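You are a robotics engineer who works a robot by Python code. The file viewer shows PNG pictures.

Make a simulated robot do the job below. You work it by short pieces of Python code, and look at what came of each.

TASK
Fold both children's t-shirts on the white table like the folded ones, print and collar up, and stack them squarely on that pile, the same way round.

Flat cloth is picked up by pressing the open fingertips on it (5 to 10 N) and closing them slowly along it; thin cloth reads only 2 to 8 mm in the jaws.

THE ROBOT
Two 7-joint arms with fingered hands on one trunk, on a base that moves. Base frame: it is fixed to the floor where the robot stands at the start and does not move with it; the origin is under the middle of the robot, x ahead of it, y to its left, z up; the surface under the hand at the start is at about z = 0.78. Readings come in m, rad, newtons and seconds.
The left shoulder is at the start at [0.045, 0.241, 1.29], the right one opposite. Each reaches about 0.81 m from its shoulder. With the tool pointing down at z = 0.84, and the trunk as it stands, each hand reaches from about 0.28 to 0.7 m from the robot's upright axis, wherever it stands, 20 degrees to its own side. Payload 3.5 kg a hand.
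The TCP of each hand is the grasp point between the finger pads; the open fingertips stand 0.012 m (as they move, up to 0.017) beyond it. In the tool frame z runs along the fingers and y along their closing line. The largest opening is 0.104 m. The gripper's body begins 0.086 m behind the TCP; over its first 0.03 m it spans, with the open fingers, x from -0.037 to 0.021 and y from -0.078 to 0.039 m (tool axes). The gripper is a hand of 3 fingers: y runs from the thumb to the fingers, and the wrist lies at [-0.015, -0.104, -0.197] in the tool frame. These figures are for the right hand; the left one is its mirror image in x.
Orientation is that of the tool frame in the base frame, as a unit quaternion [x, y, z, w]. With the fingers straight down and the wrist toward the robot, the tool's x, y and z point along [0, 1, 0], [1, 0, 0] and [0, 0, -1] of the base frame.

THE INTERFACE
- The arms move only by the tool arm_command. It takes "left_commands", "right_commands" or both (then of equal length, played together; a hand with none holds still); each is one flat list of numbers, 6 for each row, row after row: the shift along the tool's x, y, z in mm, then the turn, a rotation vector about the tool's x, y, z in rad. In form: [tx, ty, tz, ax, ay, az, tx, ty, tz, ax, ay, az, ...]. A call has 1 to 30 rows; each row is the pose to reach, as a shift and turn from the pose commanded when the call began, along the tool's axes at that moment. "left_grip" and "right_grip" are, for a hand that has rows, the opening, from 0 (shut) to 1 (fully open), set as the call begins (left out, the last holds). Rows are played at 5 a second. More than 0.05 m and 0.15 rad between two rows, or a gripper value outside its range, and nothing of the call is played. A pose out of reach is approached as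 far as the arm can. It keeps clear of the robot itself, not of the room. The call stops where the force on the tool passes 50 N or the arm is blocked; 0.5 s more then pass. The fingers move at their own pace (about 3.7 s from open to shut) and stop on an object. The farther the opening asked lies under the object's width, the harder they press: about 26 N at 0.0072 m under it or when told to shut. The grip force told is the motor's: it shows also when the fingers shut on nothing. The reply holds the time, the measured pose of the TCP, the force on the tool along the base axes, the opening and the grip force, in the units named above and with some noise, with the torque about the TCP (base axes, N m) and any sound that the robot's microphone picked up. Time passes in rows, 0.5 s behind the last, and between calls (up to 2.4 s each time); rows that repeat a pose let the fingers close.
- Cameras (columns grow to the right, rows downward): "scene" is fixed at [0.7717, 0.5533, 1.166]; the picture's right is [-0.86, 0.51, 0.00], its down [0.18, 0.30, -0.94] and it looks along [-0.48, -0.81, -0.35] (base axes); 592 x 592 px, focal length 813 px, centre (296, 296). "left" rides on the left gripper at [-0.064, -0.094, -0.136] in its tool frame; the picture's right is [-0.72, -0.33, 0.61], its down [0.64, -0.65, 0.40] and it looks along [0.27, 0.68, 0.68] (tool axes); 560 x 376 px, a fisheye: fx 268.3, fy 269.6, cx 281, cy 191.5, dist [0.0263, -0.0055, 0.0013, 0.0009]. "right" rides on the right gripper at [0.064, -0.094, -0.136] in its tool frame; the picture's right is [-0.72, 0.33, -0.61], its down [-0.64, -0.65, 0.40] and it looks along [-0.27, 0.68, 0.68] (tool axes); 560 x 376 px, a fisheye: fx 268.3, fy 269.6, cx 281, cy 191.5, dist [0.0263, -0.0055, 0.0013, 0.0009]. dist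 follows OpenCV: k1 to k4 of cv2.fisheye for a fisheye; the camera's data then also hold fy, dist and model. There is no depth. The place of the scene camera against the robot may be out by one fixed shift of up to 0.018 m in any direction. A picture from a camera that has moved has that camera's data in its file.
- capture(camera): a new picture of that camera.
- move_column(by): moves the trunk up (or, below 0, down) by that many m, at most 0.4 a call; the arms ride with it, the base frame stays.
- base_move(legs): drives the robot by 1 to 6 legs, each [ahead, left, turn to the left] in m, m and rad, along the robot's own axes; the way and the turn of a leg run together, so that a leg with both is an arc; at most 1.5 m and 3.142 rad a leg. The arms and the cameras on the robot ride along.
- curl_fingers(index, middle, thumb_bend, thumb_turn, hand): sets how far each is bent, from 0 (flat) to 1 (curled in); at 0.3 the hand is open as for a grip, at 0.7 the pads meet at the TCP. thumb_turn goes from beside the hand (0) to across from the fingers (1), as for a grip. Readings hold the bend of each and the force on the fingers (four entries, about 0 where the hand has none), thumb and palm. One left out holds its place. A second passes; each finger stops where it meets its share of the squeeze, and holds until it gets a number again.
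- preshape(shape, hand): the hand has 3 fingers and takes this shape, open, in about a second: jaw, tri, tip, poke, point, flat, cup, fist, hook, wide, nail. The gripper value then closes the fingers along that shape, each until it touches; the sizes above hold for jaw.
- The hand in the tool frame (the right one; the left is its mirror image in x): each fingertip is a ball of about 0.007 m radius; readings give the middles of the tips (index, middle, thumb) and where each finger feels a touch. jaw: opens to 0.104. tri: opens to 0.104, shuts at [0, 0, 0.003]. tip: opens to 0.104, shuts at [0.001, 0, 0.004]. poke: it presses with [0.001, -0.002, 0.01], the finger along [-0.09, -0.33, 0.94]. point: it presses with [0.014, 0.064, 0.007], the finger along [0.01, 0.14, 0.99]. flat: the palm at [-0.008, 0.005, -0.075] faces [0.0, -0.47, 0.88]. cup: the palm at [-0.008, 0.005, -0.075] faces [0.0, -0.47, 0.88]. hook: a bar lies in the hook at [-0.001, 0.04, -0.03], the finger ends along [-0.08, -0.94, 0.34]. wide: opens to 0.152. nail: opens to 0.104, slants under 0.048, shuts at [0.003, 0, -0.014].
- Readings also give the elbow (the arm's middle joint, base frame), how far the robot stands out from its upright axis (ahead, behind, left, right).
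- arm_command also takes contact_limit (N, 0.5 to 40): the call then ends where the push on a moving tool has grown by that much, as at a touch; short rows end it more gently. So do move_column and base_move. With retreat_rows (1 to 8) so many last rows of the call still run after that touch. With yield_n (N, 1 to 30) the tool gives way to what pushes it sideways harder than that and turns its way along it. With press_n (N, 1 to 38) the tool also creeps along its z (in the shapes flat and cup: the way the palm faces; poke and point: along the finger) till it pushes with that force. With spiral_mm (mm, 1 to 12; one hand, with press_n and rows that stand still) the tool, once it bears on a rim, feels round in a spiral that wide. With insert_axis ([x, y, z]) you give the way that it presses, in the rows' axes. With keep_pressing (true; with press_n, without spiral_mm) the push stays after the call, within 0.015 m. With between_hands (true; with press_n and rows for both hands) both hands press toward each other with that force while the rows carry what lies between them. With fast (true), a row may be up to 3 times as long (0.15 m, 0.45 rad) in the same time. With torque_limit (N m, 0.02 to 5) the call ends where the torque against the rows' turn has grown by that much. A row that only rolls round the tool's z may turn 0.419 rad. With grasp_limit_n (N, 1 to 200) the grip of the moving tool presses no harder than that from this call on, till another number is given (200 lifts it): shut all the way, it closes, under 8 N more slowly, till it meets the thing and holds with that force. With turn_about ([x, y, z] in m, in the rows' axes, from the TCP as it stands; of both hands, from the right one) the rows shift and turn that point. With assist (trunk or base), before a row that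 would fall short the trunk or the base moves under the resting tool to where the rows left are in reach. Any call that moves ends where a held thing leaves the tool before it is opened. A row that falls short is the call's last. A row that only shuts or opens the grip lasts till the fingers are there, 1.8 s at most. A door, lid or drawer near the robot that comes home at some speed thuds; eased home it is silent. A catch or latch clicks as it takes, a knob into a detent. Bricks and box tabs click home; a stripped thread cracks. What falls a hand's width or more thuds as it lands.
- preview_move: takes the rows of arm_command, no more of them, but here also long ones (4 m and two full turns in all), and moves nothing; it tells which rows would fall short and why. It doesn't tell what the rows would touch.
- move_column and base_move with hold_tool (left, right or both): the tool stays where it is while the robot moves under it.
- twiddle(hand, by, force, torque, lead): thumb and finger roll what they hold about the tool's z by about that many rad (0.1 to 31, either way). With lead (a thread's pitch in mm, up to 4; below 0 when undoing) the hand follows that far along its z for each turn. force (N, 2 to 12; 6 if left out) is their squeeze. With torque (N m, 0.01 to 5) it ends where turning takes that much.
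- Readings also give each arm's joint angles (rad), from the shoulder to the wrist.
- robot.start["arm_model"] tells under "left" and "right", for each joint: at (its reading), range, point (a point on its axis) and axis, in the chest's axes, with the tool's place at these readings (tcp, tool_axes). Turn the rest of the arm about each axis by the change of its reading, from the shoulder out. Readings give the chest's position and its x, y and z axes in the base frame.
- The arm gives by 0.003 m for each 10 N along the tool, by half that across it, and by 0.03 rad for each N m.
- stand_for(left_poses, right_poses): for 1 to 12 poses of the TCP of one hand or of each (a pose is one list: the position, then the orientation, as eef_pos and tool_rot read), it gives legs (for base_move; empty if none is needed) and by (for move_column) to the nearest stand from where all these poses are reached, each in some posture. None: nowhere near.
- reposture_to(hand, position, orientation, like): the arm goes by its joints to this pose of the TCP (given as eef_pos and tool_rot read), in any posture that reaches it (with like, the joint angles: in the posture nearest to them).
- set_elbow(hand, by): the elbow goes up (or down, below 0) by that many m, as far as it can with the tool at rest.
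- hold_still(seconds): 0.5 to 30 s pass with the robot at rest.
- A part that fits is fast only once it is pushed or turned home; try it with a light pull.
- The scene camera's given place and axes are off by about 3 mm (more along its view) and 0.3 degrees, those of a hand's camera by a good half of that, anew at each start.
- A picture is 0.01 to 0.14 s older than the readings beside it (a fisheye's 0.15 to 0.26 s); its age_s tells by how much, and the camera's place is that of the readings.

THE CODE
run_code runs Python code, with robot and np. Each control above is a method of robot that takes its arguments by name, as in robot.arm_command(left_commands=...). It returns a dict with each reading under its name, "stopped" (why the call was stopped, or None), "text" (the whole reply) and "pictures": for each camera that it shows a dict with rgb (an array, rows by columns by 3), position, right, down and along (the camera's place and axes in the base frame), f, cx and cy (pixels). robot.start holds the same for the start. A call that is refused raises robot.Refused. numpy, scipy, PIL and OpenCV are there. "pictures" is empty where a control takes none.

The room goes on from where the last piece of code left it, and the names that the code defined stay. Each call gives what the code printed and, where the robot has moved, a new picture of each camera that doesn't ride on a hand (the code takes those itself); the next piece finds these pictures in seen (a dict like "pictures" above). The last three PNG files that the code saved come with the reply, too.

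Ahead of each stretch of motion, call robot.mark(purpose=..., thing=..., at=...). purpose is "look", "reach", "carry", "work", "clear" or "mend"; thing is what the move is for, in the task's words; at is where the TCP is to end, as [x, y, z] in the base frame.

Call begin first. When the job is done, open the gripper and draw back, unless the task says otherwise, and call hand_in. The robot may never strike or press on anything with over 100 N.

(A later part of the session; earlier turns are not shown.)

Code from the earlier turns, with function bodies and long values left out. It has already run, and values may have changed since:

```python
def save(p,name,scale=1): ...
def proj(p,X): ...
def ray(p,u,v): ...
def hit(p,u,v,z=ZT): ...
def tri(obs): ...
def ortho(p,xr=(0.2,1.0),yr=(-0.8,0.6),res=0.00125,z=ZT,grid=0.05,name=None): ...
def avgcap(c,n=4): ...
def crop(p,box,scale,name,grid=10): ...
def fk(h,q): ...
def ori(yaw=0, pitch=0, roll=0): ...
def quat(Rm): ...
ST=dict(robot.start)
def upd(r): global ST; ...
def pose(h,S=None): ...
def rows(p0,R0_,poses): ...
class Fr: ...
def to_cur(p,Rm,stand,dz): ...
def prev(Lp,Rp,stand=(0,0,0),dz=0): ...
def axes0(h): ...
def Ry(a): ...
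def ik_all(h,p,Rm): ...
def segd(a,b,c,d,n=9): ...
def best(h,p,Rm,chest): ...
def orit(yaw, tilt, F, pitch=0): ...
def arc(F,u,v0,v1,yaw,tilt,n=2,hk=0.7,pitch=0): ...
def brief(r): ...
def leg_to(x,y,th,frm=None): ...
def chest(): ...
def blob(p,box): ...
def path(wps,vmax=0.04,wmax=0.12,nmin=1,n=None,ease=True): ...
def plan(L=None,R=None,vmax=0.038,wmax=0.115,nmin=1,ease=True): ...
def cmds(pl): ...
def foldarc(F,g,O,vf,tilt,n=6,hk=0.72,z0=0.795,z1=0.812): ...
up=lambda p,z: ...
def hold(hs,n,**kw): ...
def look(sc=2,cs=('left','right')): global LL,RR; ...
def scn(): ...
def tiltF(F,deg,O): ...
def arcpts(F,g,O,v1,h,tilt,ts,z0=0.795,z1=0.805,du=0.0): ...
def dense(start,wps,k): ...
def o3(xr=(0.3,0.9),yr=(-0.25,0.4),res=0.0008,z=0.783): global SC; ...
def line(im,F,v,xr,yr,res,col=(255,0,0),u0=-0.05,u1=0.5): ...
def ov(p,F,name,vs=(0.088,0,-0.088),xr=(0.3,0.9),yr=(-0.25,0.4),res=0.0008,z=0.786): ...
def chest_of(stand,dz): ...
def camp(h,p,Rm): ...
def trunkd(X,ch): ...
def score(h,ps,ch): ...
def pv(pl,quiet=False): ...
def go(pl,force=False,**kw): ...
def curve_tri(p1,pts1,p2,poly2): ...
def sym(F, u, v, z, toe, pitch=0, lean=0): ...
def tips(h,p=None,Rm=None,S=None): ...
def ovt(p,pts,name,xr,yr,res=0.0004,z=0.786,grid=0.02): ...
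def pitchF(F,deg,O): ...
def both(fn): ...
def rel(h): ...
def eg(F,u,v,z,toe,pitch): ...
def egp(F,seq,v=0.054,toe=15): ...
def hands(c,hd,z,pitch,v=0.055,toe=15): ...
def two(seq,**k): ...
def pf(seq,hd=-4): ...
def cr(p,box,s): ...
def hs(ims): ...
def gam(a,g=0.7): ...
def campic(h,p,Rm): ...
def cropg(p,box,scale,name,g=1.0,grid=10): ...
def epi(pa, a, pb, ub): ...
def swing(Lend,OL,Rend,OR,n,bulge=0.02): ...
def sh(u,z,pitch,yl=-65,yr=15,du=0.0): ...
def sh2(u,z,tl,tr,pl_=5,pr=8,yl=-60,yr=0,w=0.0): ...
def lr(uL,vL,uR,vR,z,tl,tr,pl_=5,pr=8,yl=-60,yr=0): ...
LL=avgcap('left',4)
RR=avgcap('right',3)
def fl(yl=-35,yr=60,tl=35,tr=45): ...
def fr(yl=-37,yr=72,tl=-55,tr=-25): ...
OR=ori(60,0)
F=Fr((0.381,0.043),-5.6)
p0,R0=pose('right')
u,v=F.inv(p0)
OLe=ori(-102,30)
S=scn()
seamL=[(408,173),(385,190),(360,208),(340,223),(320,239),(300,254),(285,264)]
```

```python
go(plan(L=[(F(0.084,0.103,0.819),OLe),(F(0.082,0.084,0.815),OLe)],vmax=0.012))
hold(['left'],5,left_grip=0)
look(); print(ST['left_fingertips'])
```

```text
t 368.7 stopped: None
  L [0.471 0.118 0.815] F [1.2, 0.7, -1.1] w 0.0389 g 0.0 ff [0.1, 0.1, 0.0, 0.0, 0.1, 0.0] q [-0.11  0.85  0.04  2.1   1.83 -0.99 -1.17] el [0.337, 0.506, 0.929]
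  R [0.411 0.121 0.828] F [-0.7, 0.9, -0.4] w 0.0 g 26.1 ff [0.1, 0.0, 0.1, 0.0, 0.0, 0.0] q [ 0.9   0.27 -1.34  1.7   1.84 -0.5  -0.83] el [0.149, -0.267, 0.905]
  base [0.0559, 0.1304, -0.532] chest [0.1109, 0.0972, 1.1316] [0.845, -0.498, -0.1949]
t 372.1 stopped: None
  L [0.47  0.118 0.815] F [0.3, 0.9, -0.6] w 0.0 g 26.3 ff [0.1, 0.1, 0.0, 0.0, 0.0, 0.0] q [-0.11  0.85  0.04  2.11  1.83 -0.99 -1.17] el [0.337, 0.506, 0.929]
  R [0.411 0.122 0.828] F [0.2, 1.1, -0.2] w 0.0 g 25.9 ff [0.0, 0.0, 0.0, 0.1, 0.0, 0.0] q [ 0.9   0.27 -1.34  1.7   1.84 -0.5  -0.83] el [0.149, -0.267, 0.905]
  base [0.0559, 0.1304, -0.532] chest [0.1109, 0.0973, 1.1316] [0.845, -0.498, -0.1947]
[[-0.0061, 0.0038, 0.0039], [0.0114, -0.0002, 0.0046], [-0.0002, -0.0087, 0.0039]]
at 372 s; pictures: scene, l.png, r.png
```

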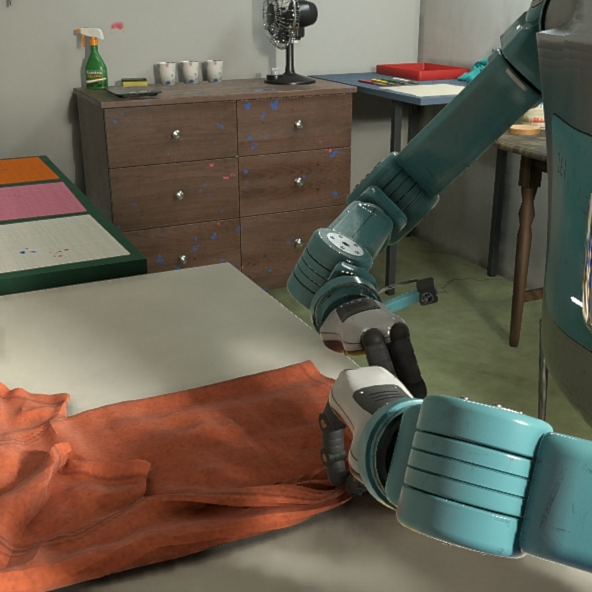

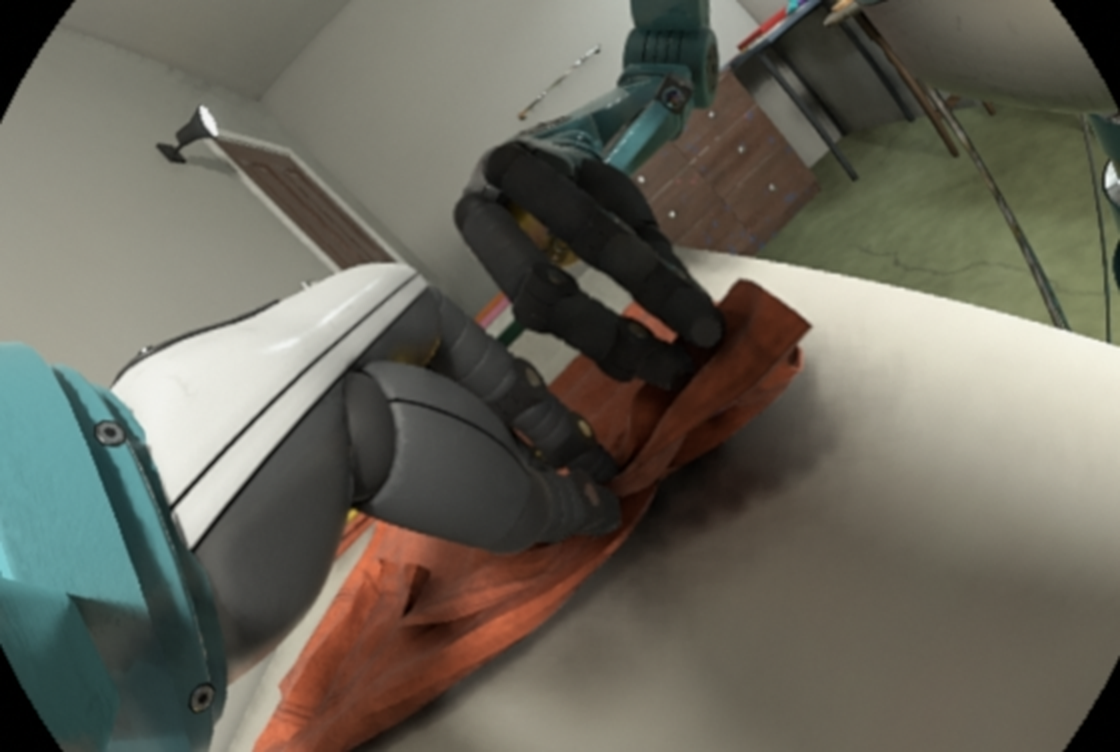

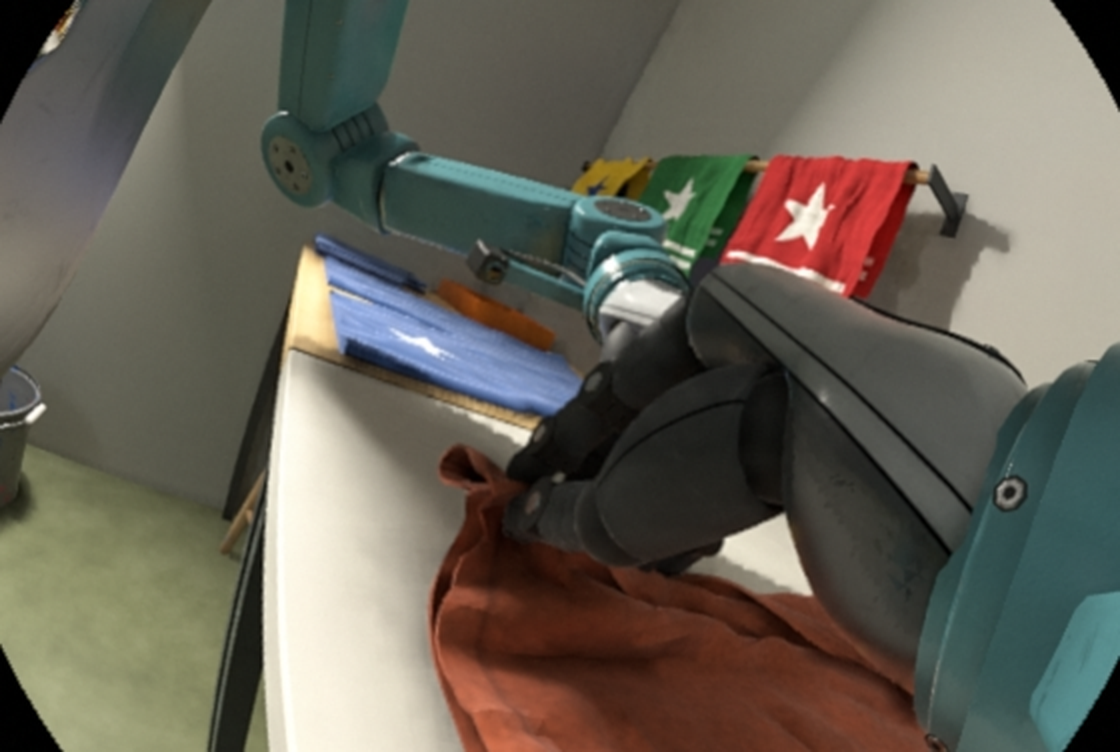

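```python
robot.mark(purpose='work',thing='orange t-shirt, turn the left flap over at the hem',at=list(F(0.082,0.05,0.815)))
p0,R0=pose('right'); u,v=F.inv(p0); pl0,Rl0=pose('left')
Rw=[(F(u,v-0.002,0.829),R0),(F(u-0.002,v-0.015,0.838),R0),(F(u-0.004,v-0.055,0.86),tiltF(F,36,OR)),(F(u,v-0.11,0.885),tiltF(F,24,OR)),(F(u+0.01,v-0.17,0.89),tiltF(F,12,ori(65,0))),(F(u+0.012,-0.12,0.885),tiltF(F,3,ori(70,0))),(F(u+0.012,-0.13,0.88),ori(72,0))]
Lw=[(F(0.082,0.086,0.816),Rl0),(F(0.082,0.092,0.822),Rl0),(F(0.082,0.096,0.834),ori(-102,22)),(F(0.082,0.09,0.845),ori(-102,8)),(F(0.082,0.075,0.843),ori(-102,-8)),(F(0.082,0.06,0.831),ori(-102,-22)),(F(0.082,0.051,0.816),ori(-102,-32))]
go({'left':dense((pl0,Rl0),Lw,3),'right':dense((p0,R0),Rw,3)},right_grip=0.34)
look(); S=scn(); save(S,'s.png',2)
```

```text
t 377.6 stopped: None
  L [0.468 0.086 0.816] F [0.0, -1.4, 0.6] w 0.0 g 25.6 ff [0.1, 0.1, 0.1, 0.0, 0.1, 0.0] q [ 0.97  0.63 -0.96  2.11  1.06 -1.84 -0.05] el [0.496, 0.333, 0.956]
  R [ 0.402 -0.089  0.88 ] F [0.0, 0.5, -0.4] w 0.0367 g 0.1 ff [0.0, 0.1, 0.1, 0.0, 0.0, 0.0] q [ 1.54  0.55 -1.47  1.88  1.71 -1.04 -0.56] el [0.166, -0.37, 1.07]
  base [0.0559, 0.1304, -0.532] chest [0.1108, 0.0974, 1.132] [0.8451, -0.498, -0.1944]
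at 378 s; pictures: scene, l.png, r.png, s.png
```

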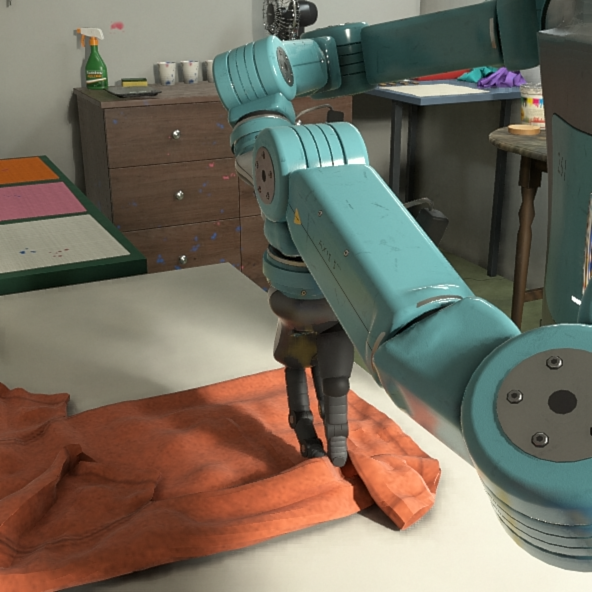

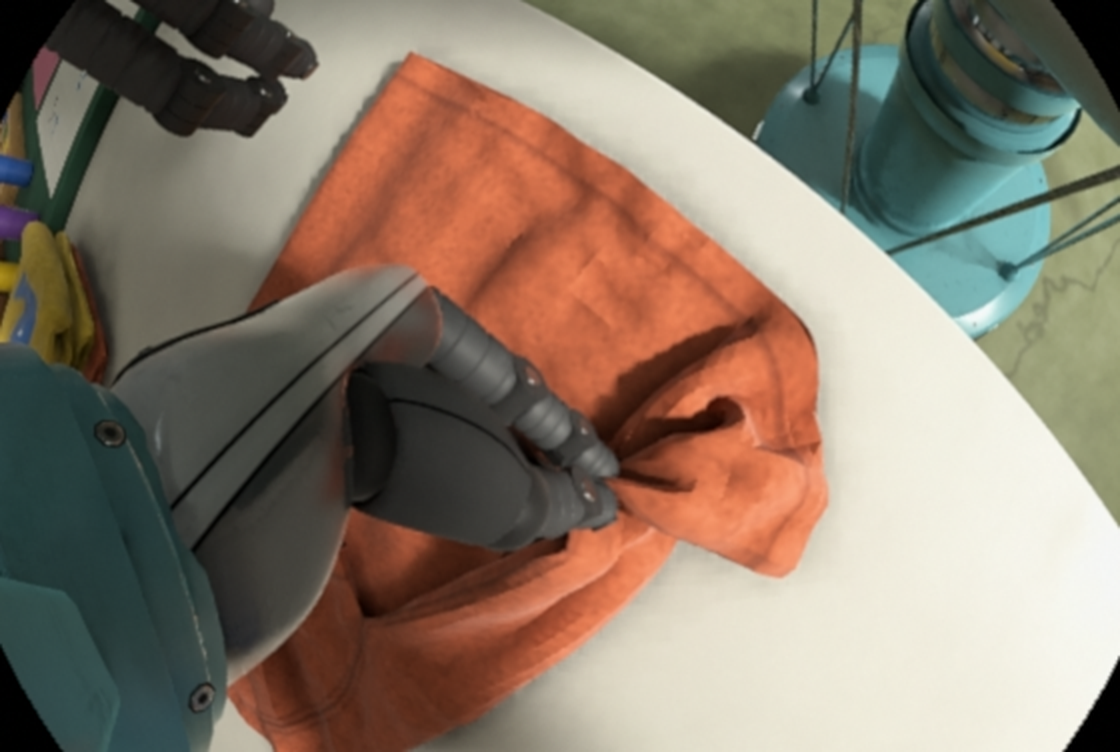

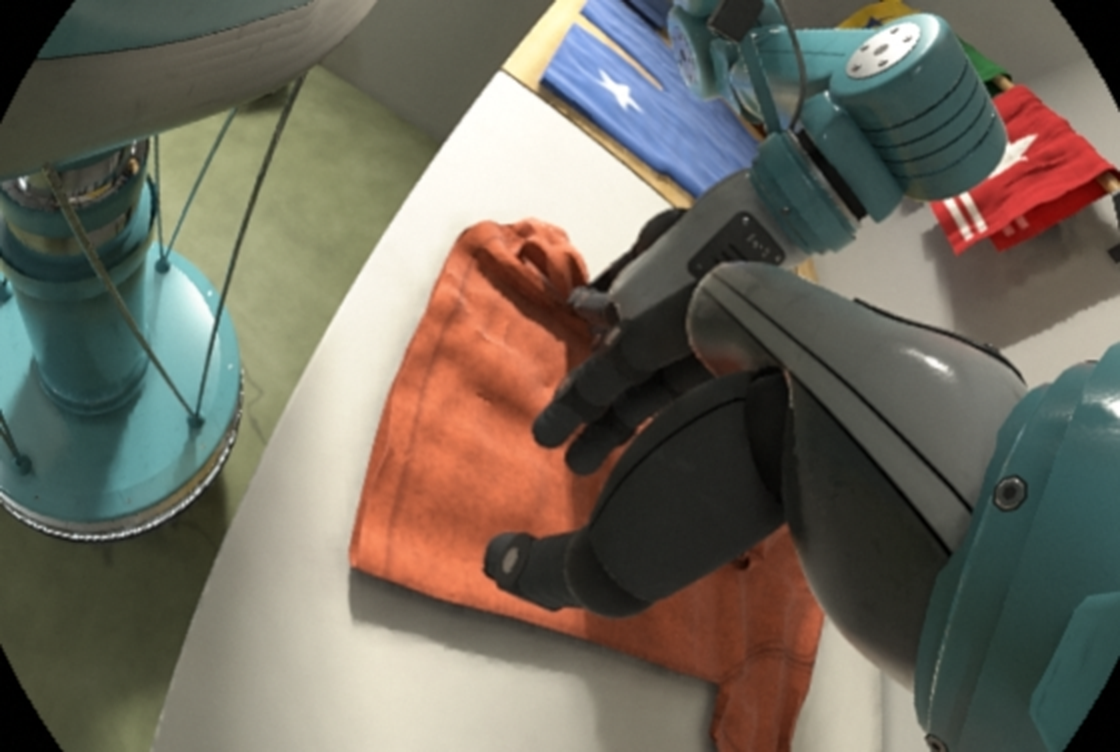

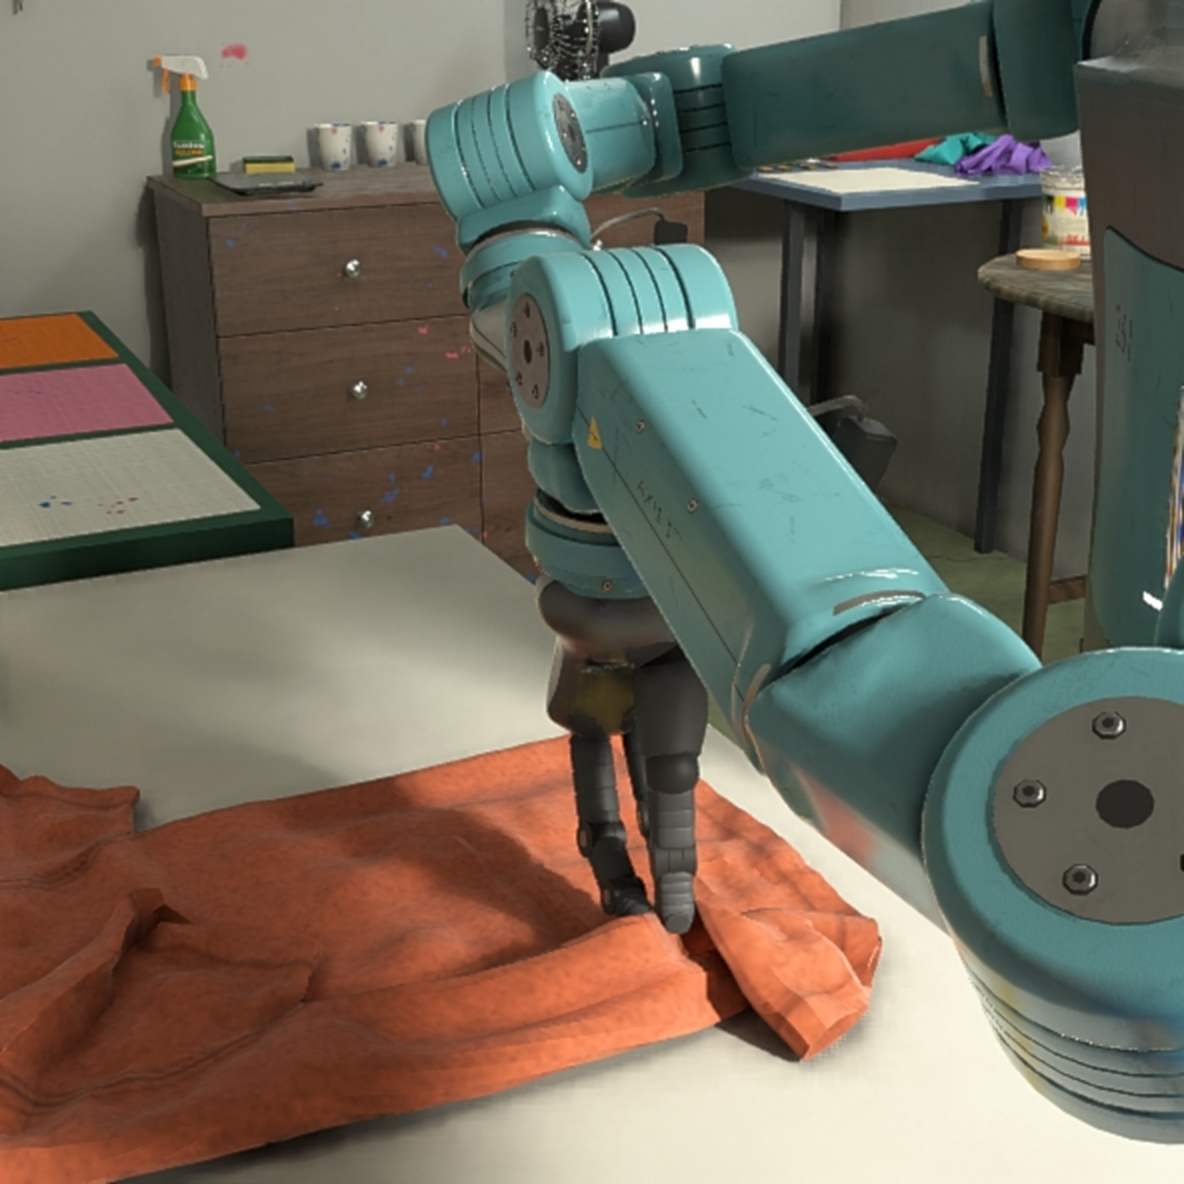

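```python
ov(LL,F,'a.png',xr=(0.34,0.6),yr=(-0.15,0.22),res=0.00035,z=0.79)
cropg(S,(310,420,460,545),7,'b.png',g=0.7,grid=10)
cropg(RR,(200,90,330,190),8,'c.png',g=0.6,grid=10)
for nm,a,b in [('corner',(403,529),(391,288)),('hem a',(433,508),(414,250)),('hem b',(440,466),(408,172))]:
    X,e=tri([(S,)+a,(LL,)+b]); print(nm,X.round(3),np.round(F.inv(X),3),e)
```

```text
corner [0.457 0.162 0.782] [0.064 0.126] [np.float64(0.002126307541004384), np.float64(0.0021263075410045186)]
hem a [0.423 0.155 0.785] [0.031 0.116] [np.float64(0.0013768220616200875), np.float64(0.0013768220616201165)]
hem b [0.384 0.116 0.789] [-0.004  0.073] [np.float64(0.0013395360639006358), np.float64(0.00133953606390061)]
at 378 s; pictures: a.png, b.png, c.png
```

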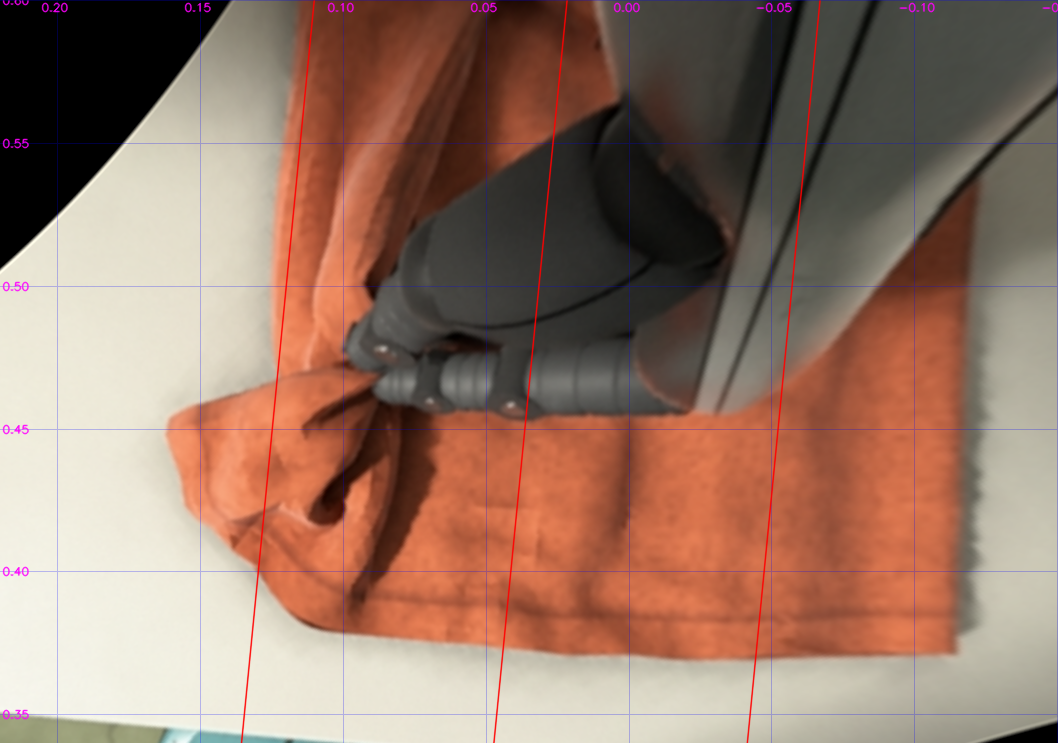

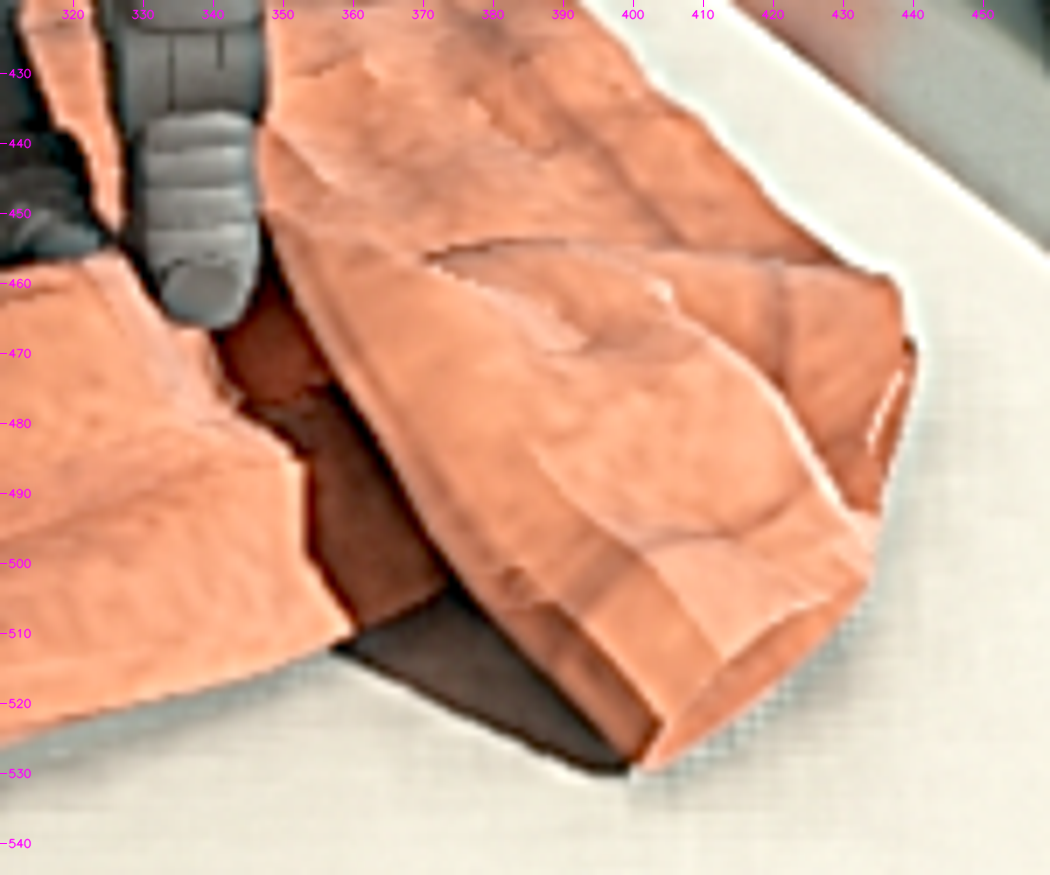

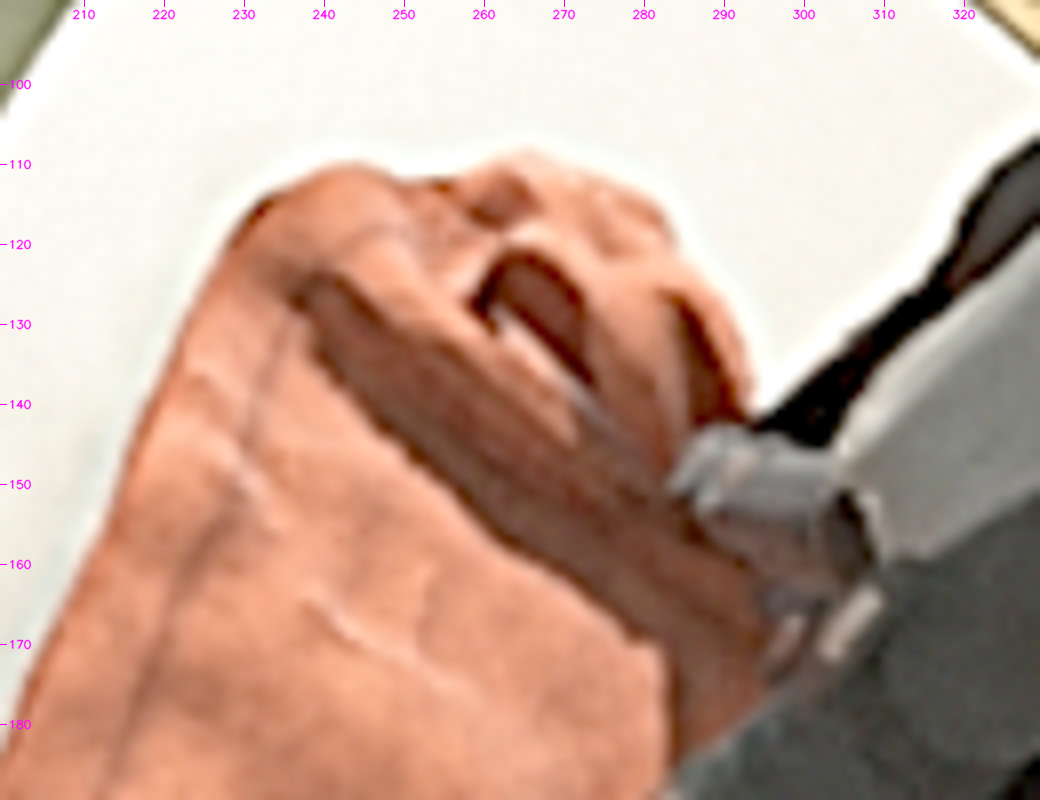

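```python
robot.mark(purpose='mend',thing='orange t-shirt, left hem corner',at=list(F(0.03,0.13,0.80)))
pl0,Rl0=pose('left')
Lw=[(F(0.082,0.047,0.817),Rl0),(F(0.082,0.037,0.824),Rl0),(F(0.078,0.035,0.855),ori(-104,-20)),(F(0.065,0.085,0.87),ori(-108,-6)),(F(0.055,0.135,0.86),ori(-110,5))]
go({'left':dense((pl0,Rl0),Lw,3)},left_grip=0.34)
look(cs=('left',)); S=scn(); ov(RR,F,'a.png',xr=(0.34,0.6),yr=(-0.15,0.22),res=0.00035,z=0.79); ov(LL,F,'b.png',xr=(0.34,0.6),yr=(-0.15,0.22),res=0.00035,z=0.79);
```

```text
t 380.9 stopped: None
  L [0.449 0.172 0.86 ] F [0.2, -0.5, 0.4] w 0.0351 g 0.0 ff [0.1, 0.0, 0.1, 0.0, 0.1, 0.2] q [ 0.43  1.57 -0.57  2.39  1.84 -0.76 -0.81] el [0.427, 0.54, 1.117]
  R [ 0.402 -0.089  0.88 ] F [0.1, 0.8, -0.1] w 0.0367 g 0.1 ff [0.1, 0.1, 0.1, 0.0, 0.0, 0.0] q [ 1.54  0.55 -1.47  1.88  1.71 -1.04 -0.56] el [0.166, -0.37, 1.07]
  base [0.0559, 0.1304, -0.532] chest [0.1108, 0.0974, 1.1319] [0.845, -0.4981, -0.1945]
at 381 s; pictures: scene, l.png, a.png, b.png
```

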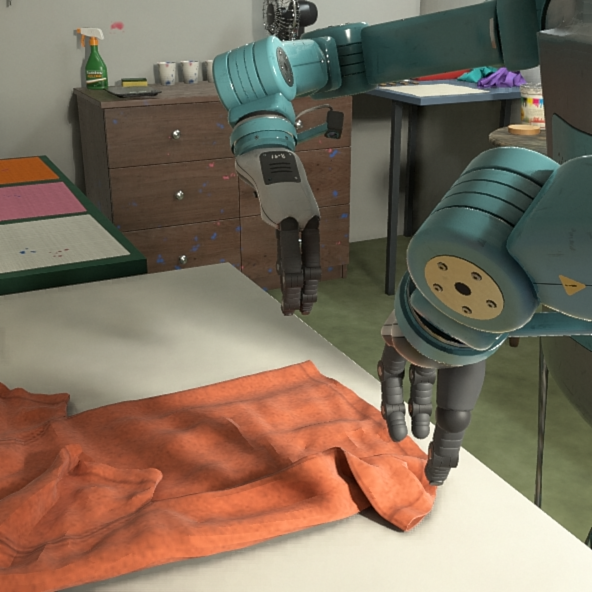

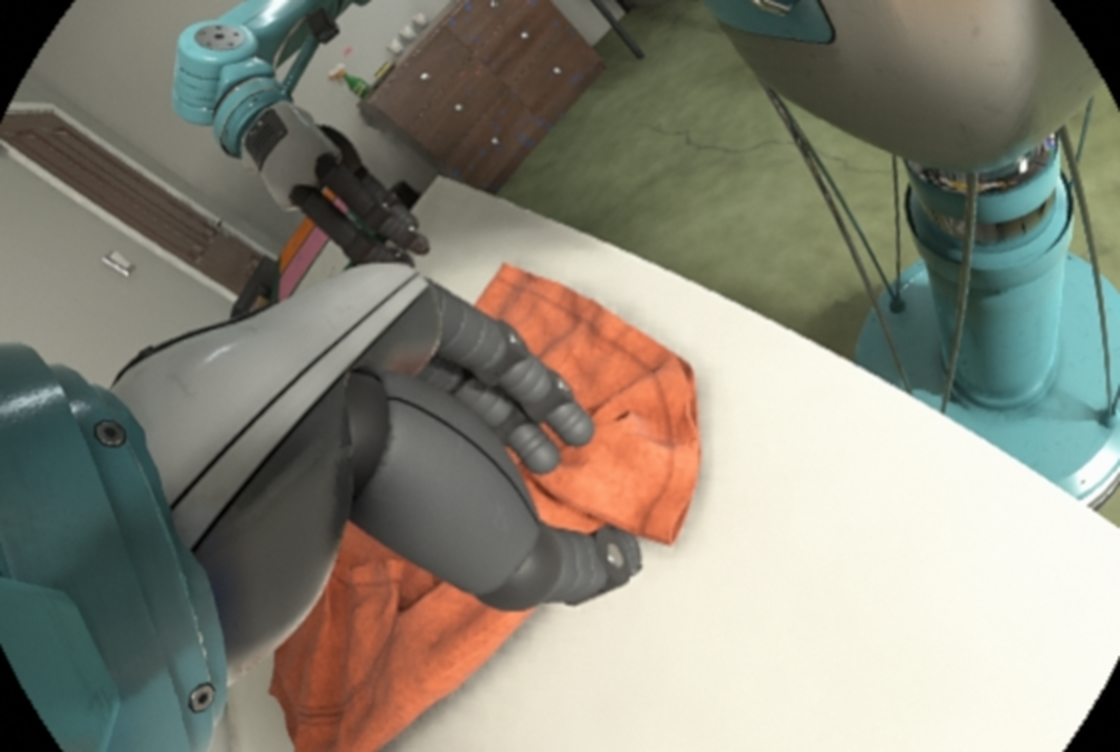

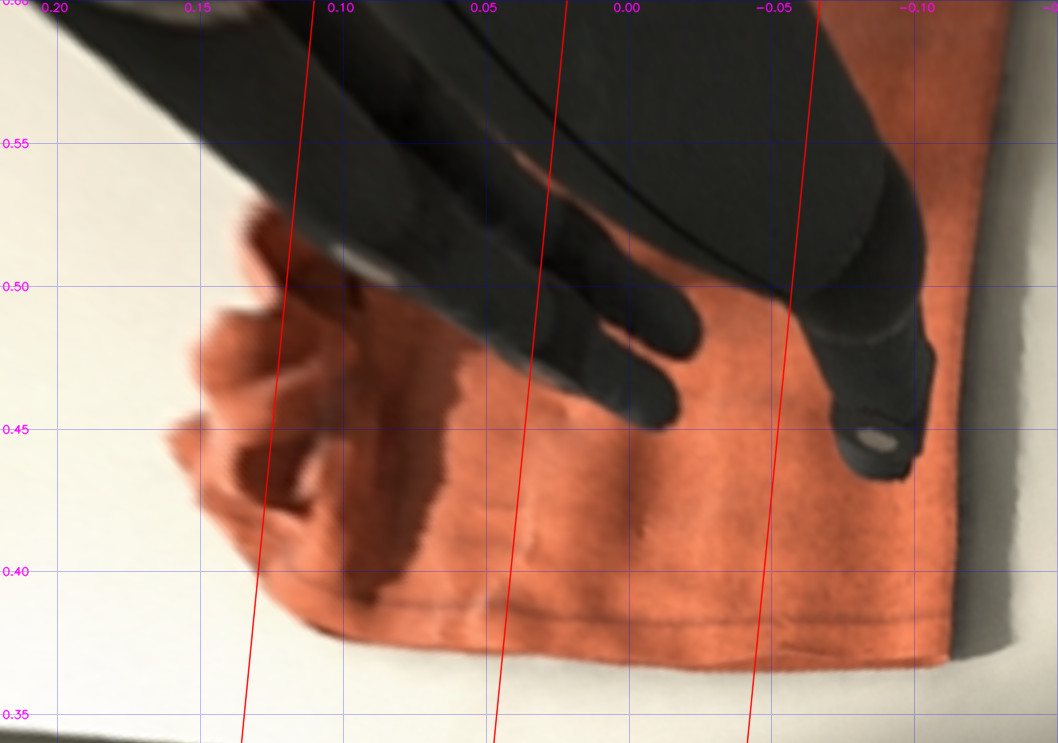

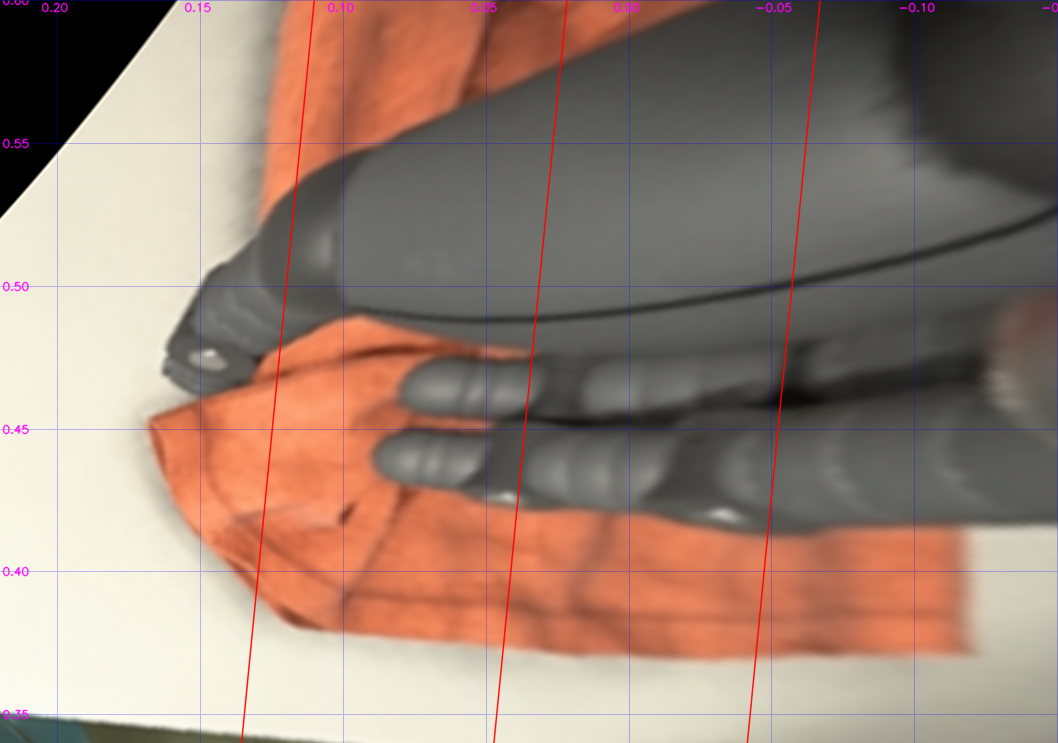

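```python
O=ori(-120,14); g=np.array([0.445,0.149,0.80])
print(score('left',[(g,O),(F(0.03,0.085,0.85),ori(-128,-5)),(F(0.014,0.048,0.815),ori(-135,-28))],chest()))
go(plan(L=[(g+[0.002,0.004,0.025],O),(g,O)],vmax=0.018),left_grip=0.44)
p0=pose('left')[0]
go({'left':[(g+np.array([0,0,-0.004])*min(1,(i+1)/6),O) for i in range(9)]},left_grip=0)
look(cs=('left',)); print(ST['left_fingertips'])
```

```text
0.13202131130904293
t 382.4 stopped: None
  L [0.445 0.149 0.8  ] F [1.3, 0.0, 0.3] w 0.0434 g 0.0 ff [0.0, 0.0, 0.0, 0.0, 0.0, 0.1] q [ 0.37  1.3  -0.64  2.15  1.93 -0.86 -1.22] el [0.43, 0.521, 1.037]
  R [ 0.402 -0.089  0.88 ] F [0.3, 1.1, 0.1] w 0.0367 g 0.1 ff [0.0, 0.1, 0.1, 0.0, 0.0, 0.0] q [ 1.54  0.55 -1.47  1.88  1.71 -1.04 -0.56] el [0.166, -0.37, 1.07]
  base [0.0559, 0.1304, -0.532] chest [0.1108, 0.0974, 1.1319] [0.8451, -0.498, -0.1944]
t 384.7 stopped: None
  L [0.445 0.149 0.796] F [0.9, -0.3, 0.3] w 0.0 g 18.6 ff [0.0, 0.1, 0.0, 0.0, 0.1, 0.0] q [ 0.37  1.29 -0.64  2.14  1.94 -0.87 -1.24] el [0.429, 0.52, 1.034]
  R [ 0.402 -0.089  0.88 ] F [0.1, 0.8, 0.1] w 0.0367 g 0.0 ff [0.0, 0.1, 0.0, 0.1, 0.0, 0.1] q [ 1.54  0.55 -1.47  1.88  1.71 -1.04 -0.56] el [0.166, -0.37, 1.07]
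  base [0.0559, 0.1304, -0.532] chest [0.1108, 0.0974, 1.1318] [0.8451, -0.498, -0.1945]
[[-0.0065, 0.0024, 0.0041], [0.0109, 0.0004, 0.0058], [0.0007, -0.0063, 0.004]]
at 385 s; pictures: scene, l.png
```

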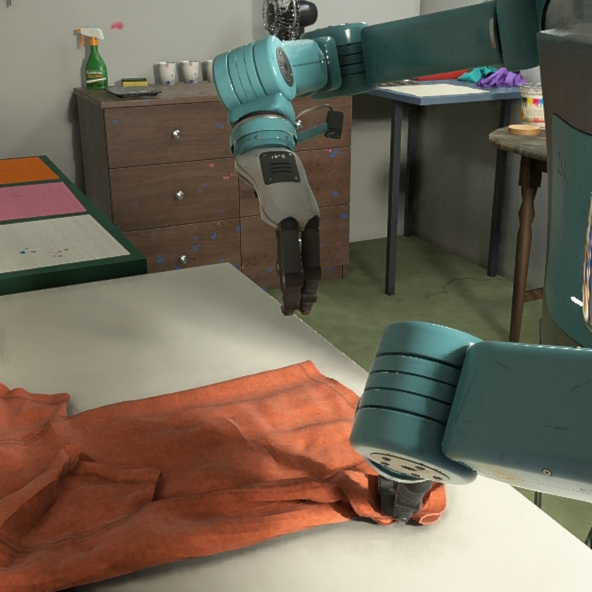

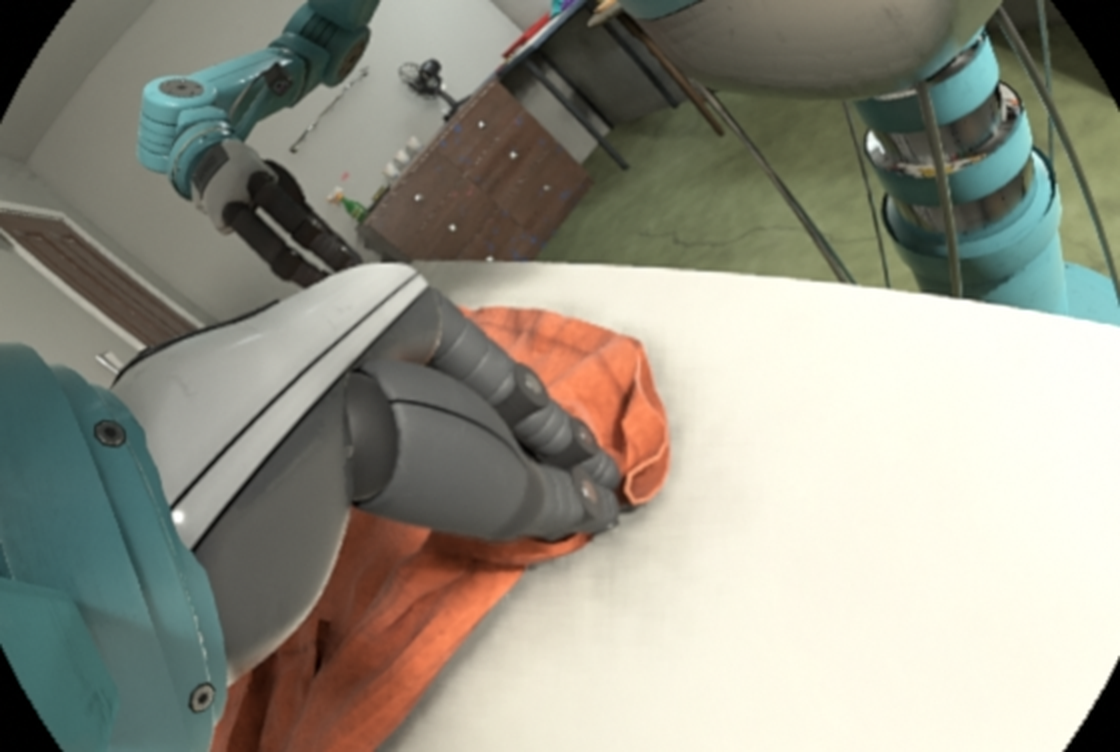

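```python
robot.mark(purpose='work',thing='orange t-shirt, turn the left hem corner over',at=list(F(0.016,0.046,0.812)))
pl0,Rl0=pose('left')
Lw=[(F(0.05,0.112,0.812),Rl0),(F(0.04,0.103,0.836),ori(-123,6)),(F(0.028,0.086,0.85),ori(-127,-4)),(F(0.02,0.064,0.843),ori(-130,-15)),(F(0.016,0.05,0.828),ori(-132,-23)),(F(0.015,0.043,0.813),ori(-133,-27))]
go({'left':dense((pl0,Rl0),Lw,2)})
look(cs=('left',)); S=scn(); cropg(S,(200,400,480,560),4,'a.png',g=0.7,grid=20); ov(LL,F,'b.png',xr=(0.34,0.6),yr=(-0.15,0.22),res=0.00035,z=0.79);
```

```text
t 387.9 stopped: None
  L [0.4   0.085 0.812] F [-0.5, -1.9, 1.1] w 0.0 g 2.8 ff [0.0, 0.0, 0.0, 0.1, 0.0, 0.0] q [ 0.98  0.63 -1.12  2.31  1.11 -1.75 -0.32] el [0.495, 0.332, 0.954]
  R [ 0.402 -0.089  0.88 ] F [0.2, 1.0, 0.1] w 0.0367 g 0.0 ff [0.0, 0.0, 0.1, 0.0, 0.1, 0.0] q [ 1.54  0.55 -1.47  1.88  1.71 -1.04 -0.56] el [0.166, -0.37, 1.07]
  base [0.0559, 0.1304, -0.532] chest [0.1108, 0.0975, 1.1318] [0.8451, -0.498, -0.1945]
at 388 s; pictures: scene, l.png, a.png, b.png
```

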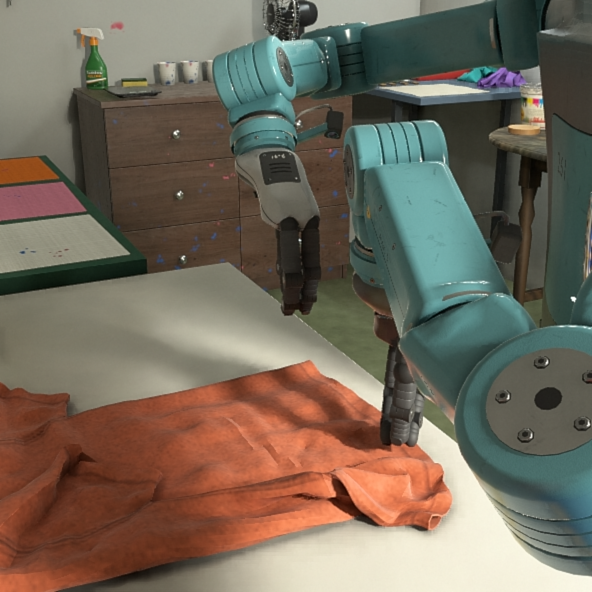

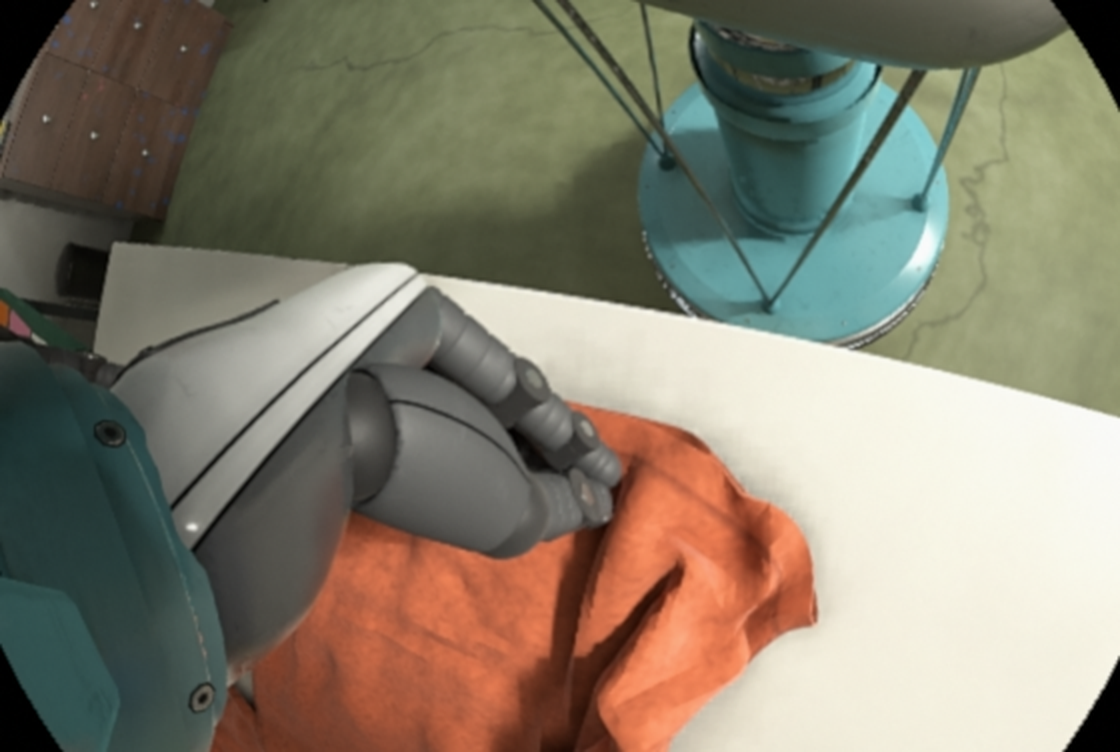

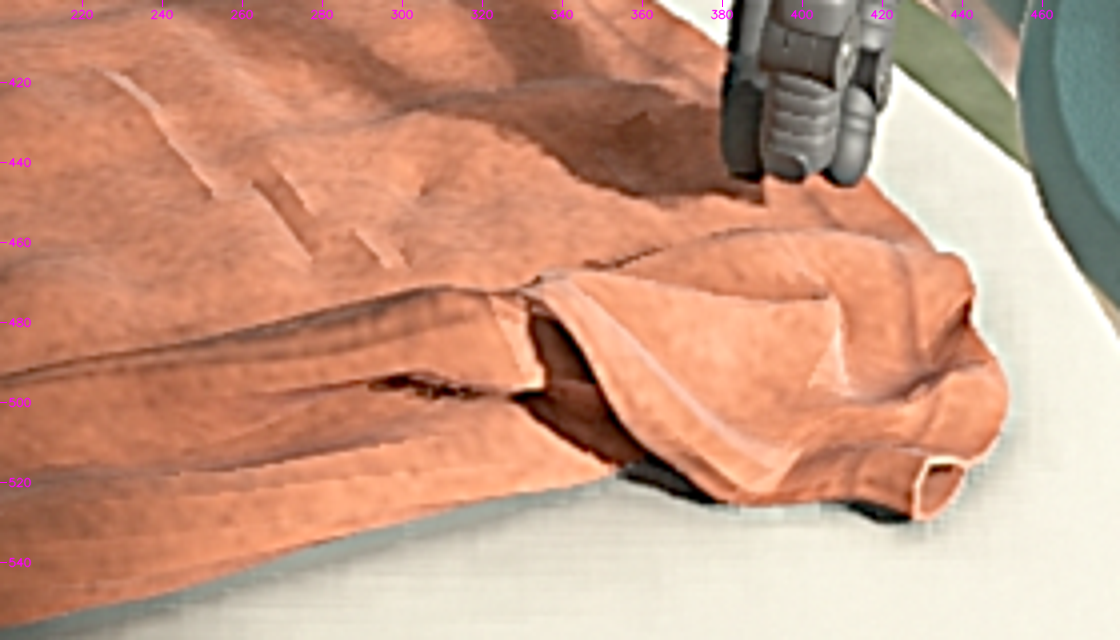

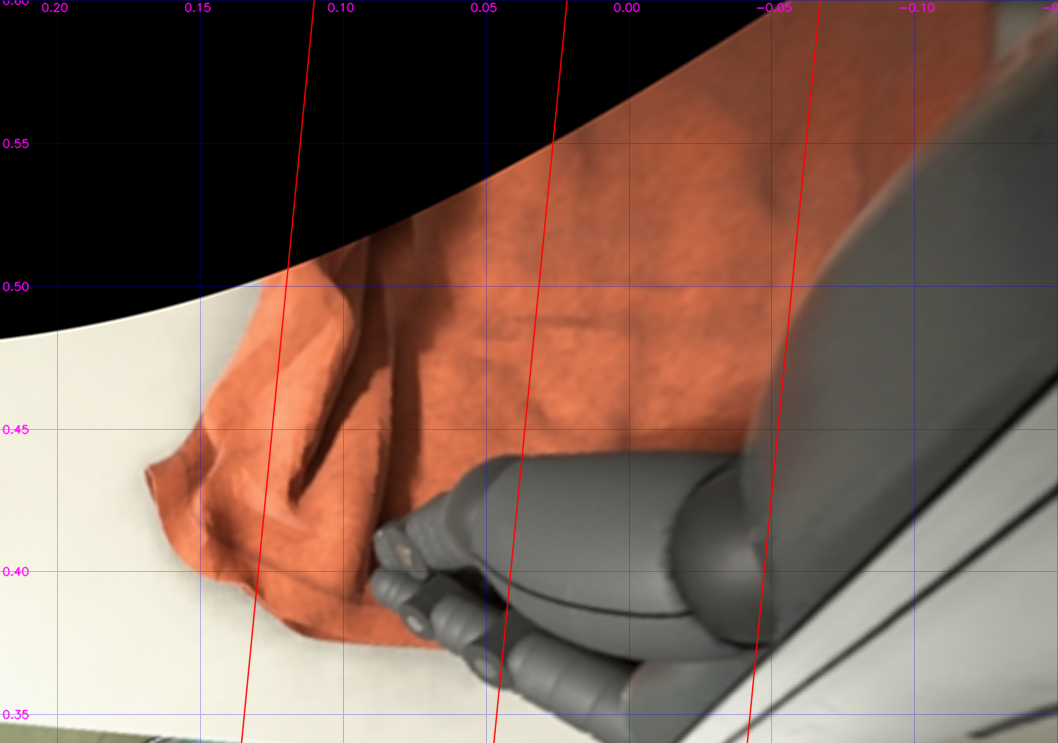

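```python
robot.mark(purpose='mend',thing='orange t-shirt, left hem corner',at=[0.428,0.142,0.795])
O=ori(-108,0)
go(plan(L=[(F(0.022,0.06,0.848),ori(-125,-18)),(np.array([0.428,0.145,0.84]),O)],vmax=0.03),left_grip=0.27)
look(cs=()); S=scn()
g=np.array([0.428,0.142,0.795])
ovt(LL,tips('left',g,O),'a.png',(0.35,0.52),(0.04,0.21),0.00022,z=0.787)
cropg(LL,(260,150,420,310),6,'b.png',g=0.75,grid=10)
print(tri([(S,433,524),(LL,*proj(LL,np.array([0.435,0.168,0.786])))]))
```

```text
t 390.5 stopped: None
  L [0.429 0.144 0.84 ] F [0.4, -1.2, 0.3] w 0.0276 g 0.0 ff [0.0, 0.1, 0.1, 0.0, 0.0, 0.0] q [ 0.52  1.31 -0.64  2.46  1.44 -0.98 -0.43] el [0.44, 0.515, 1.046]
  R [ 0.402 -0.09   0.88 ] F [0.3, 1.0, 0.1] w 0.0367 g 0.1 ff [0.0, 0.0, 0.0, 0.0, 0.0, 0.0] q [ 1.54  0.55 -1.47  1.88  1.71 -1.04 -0.56] el [0.166, -0.37, 1.07]
  base [0.0559, 0.1304, -0.532] chest [0.1109, 0.0972, 1.1318] [0.845, -0.498, -0.1946]
(array([0.435, 0.167, 0.783]), [np.float64(0.00046257381254618553), np.float64(0.0004625738125461736)])
at 390 s; pictures: scene, a.png, b.png
```

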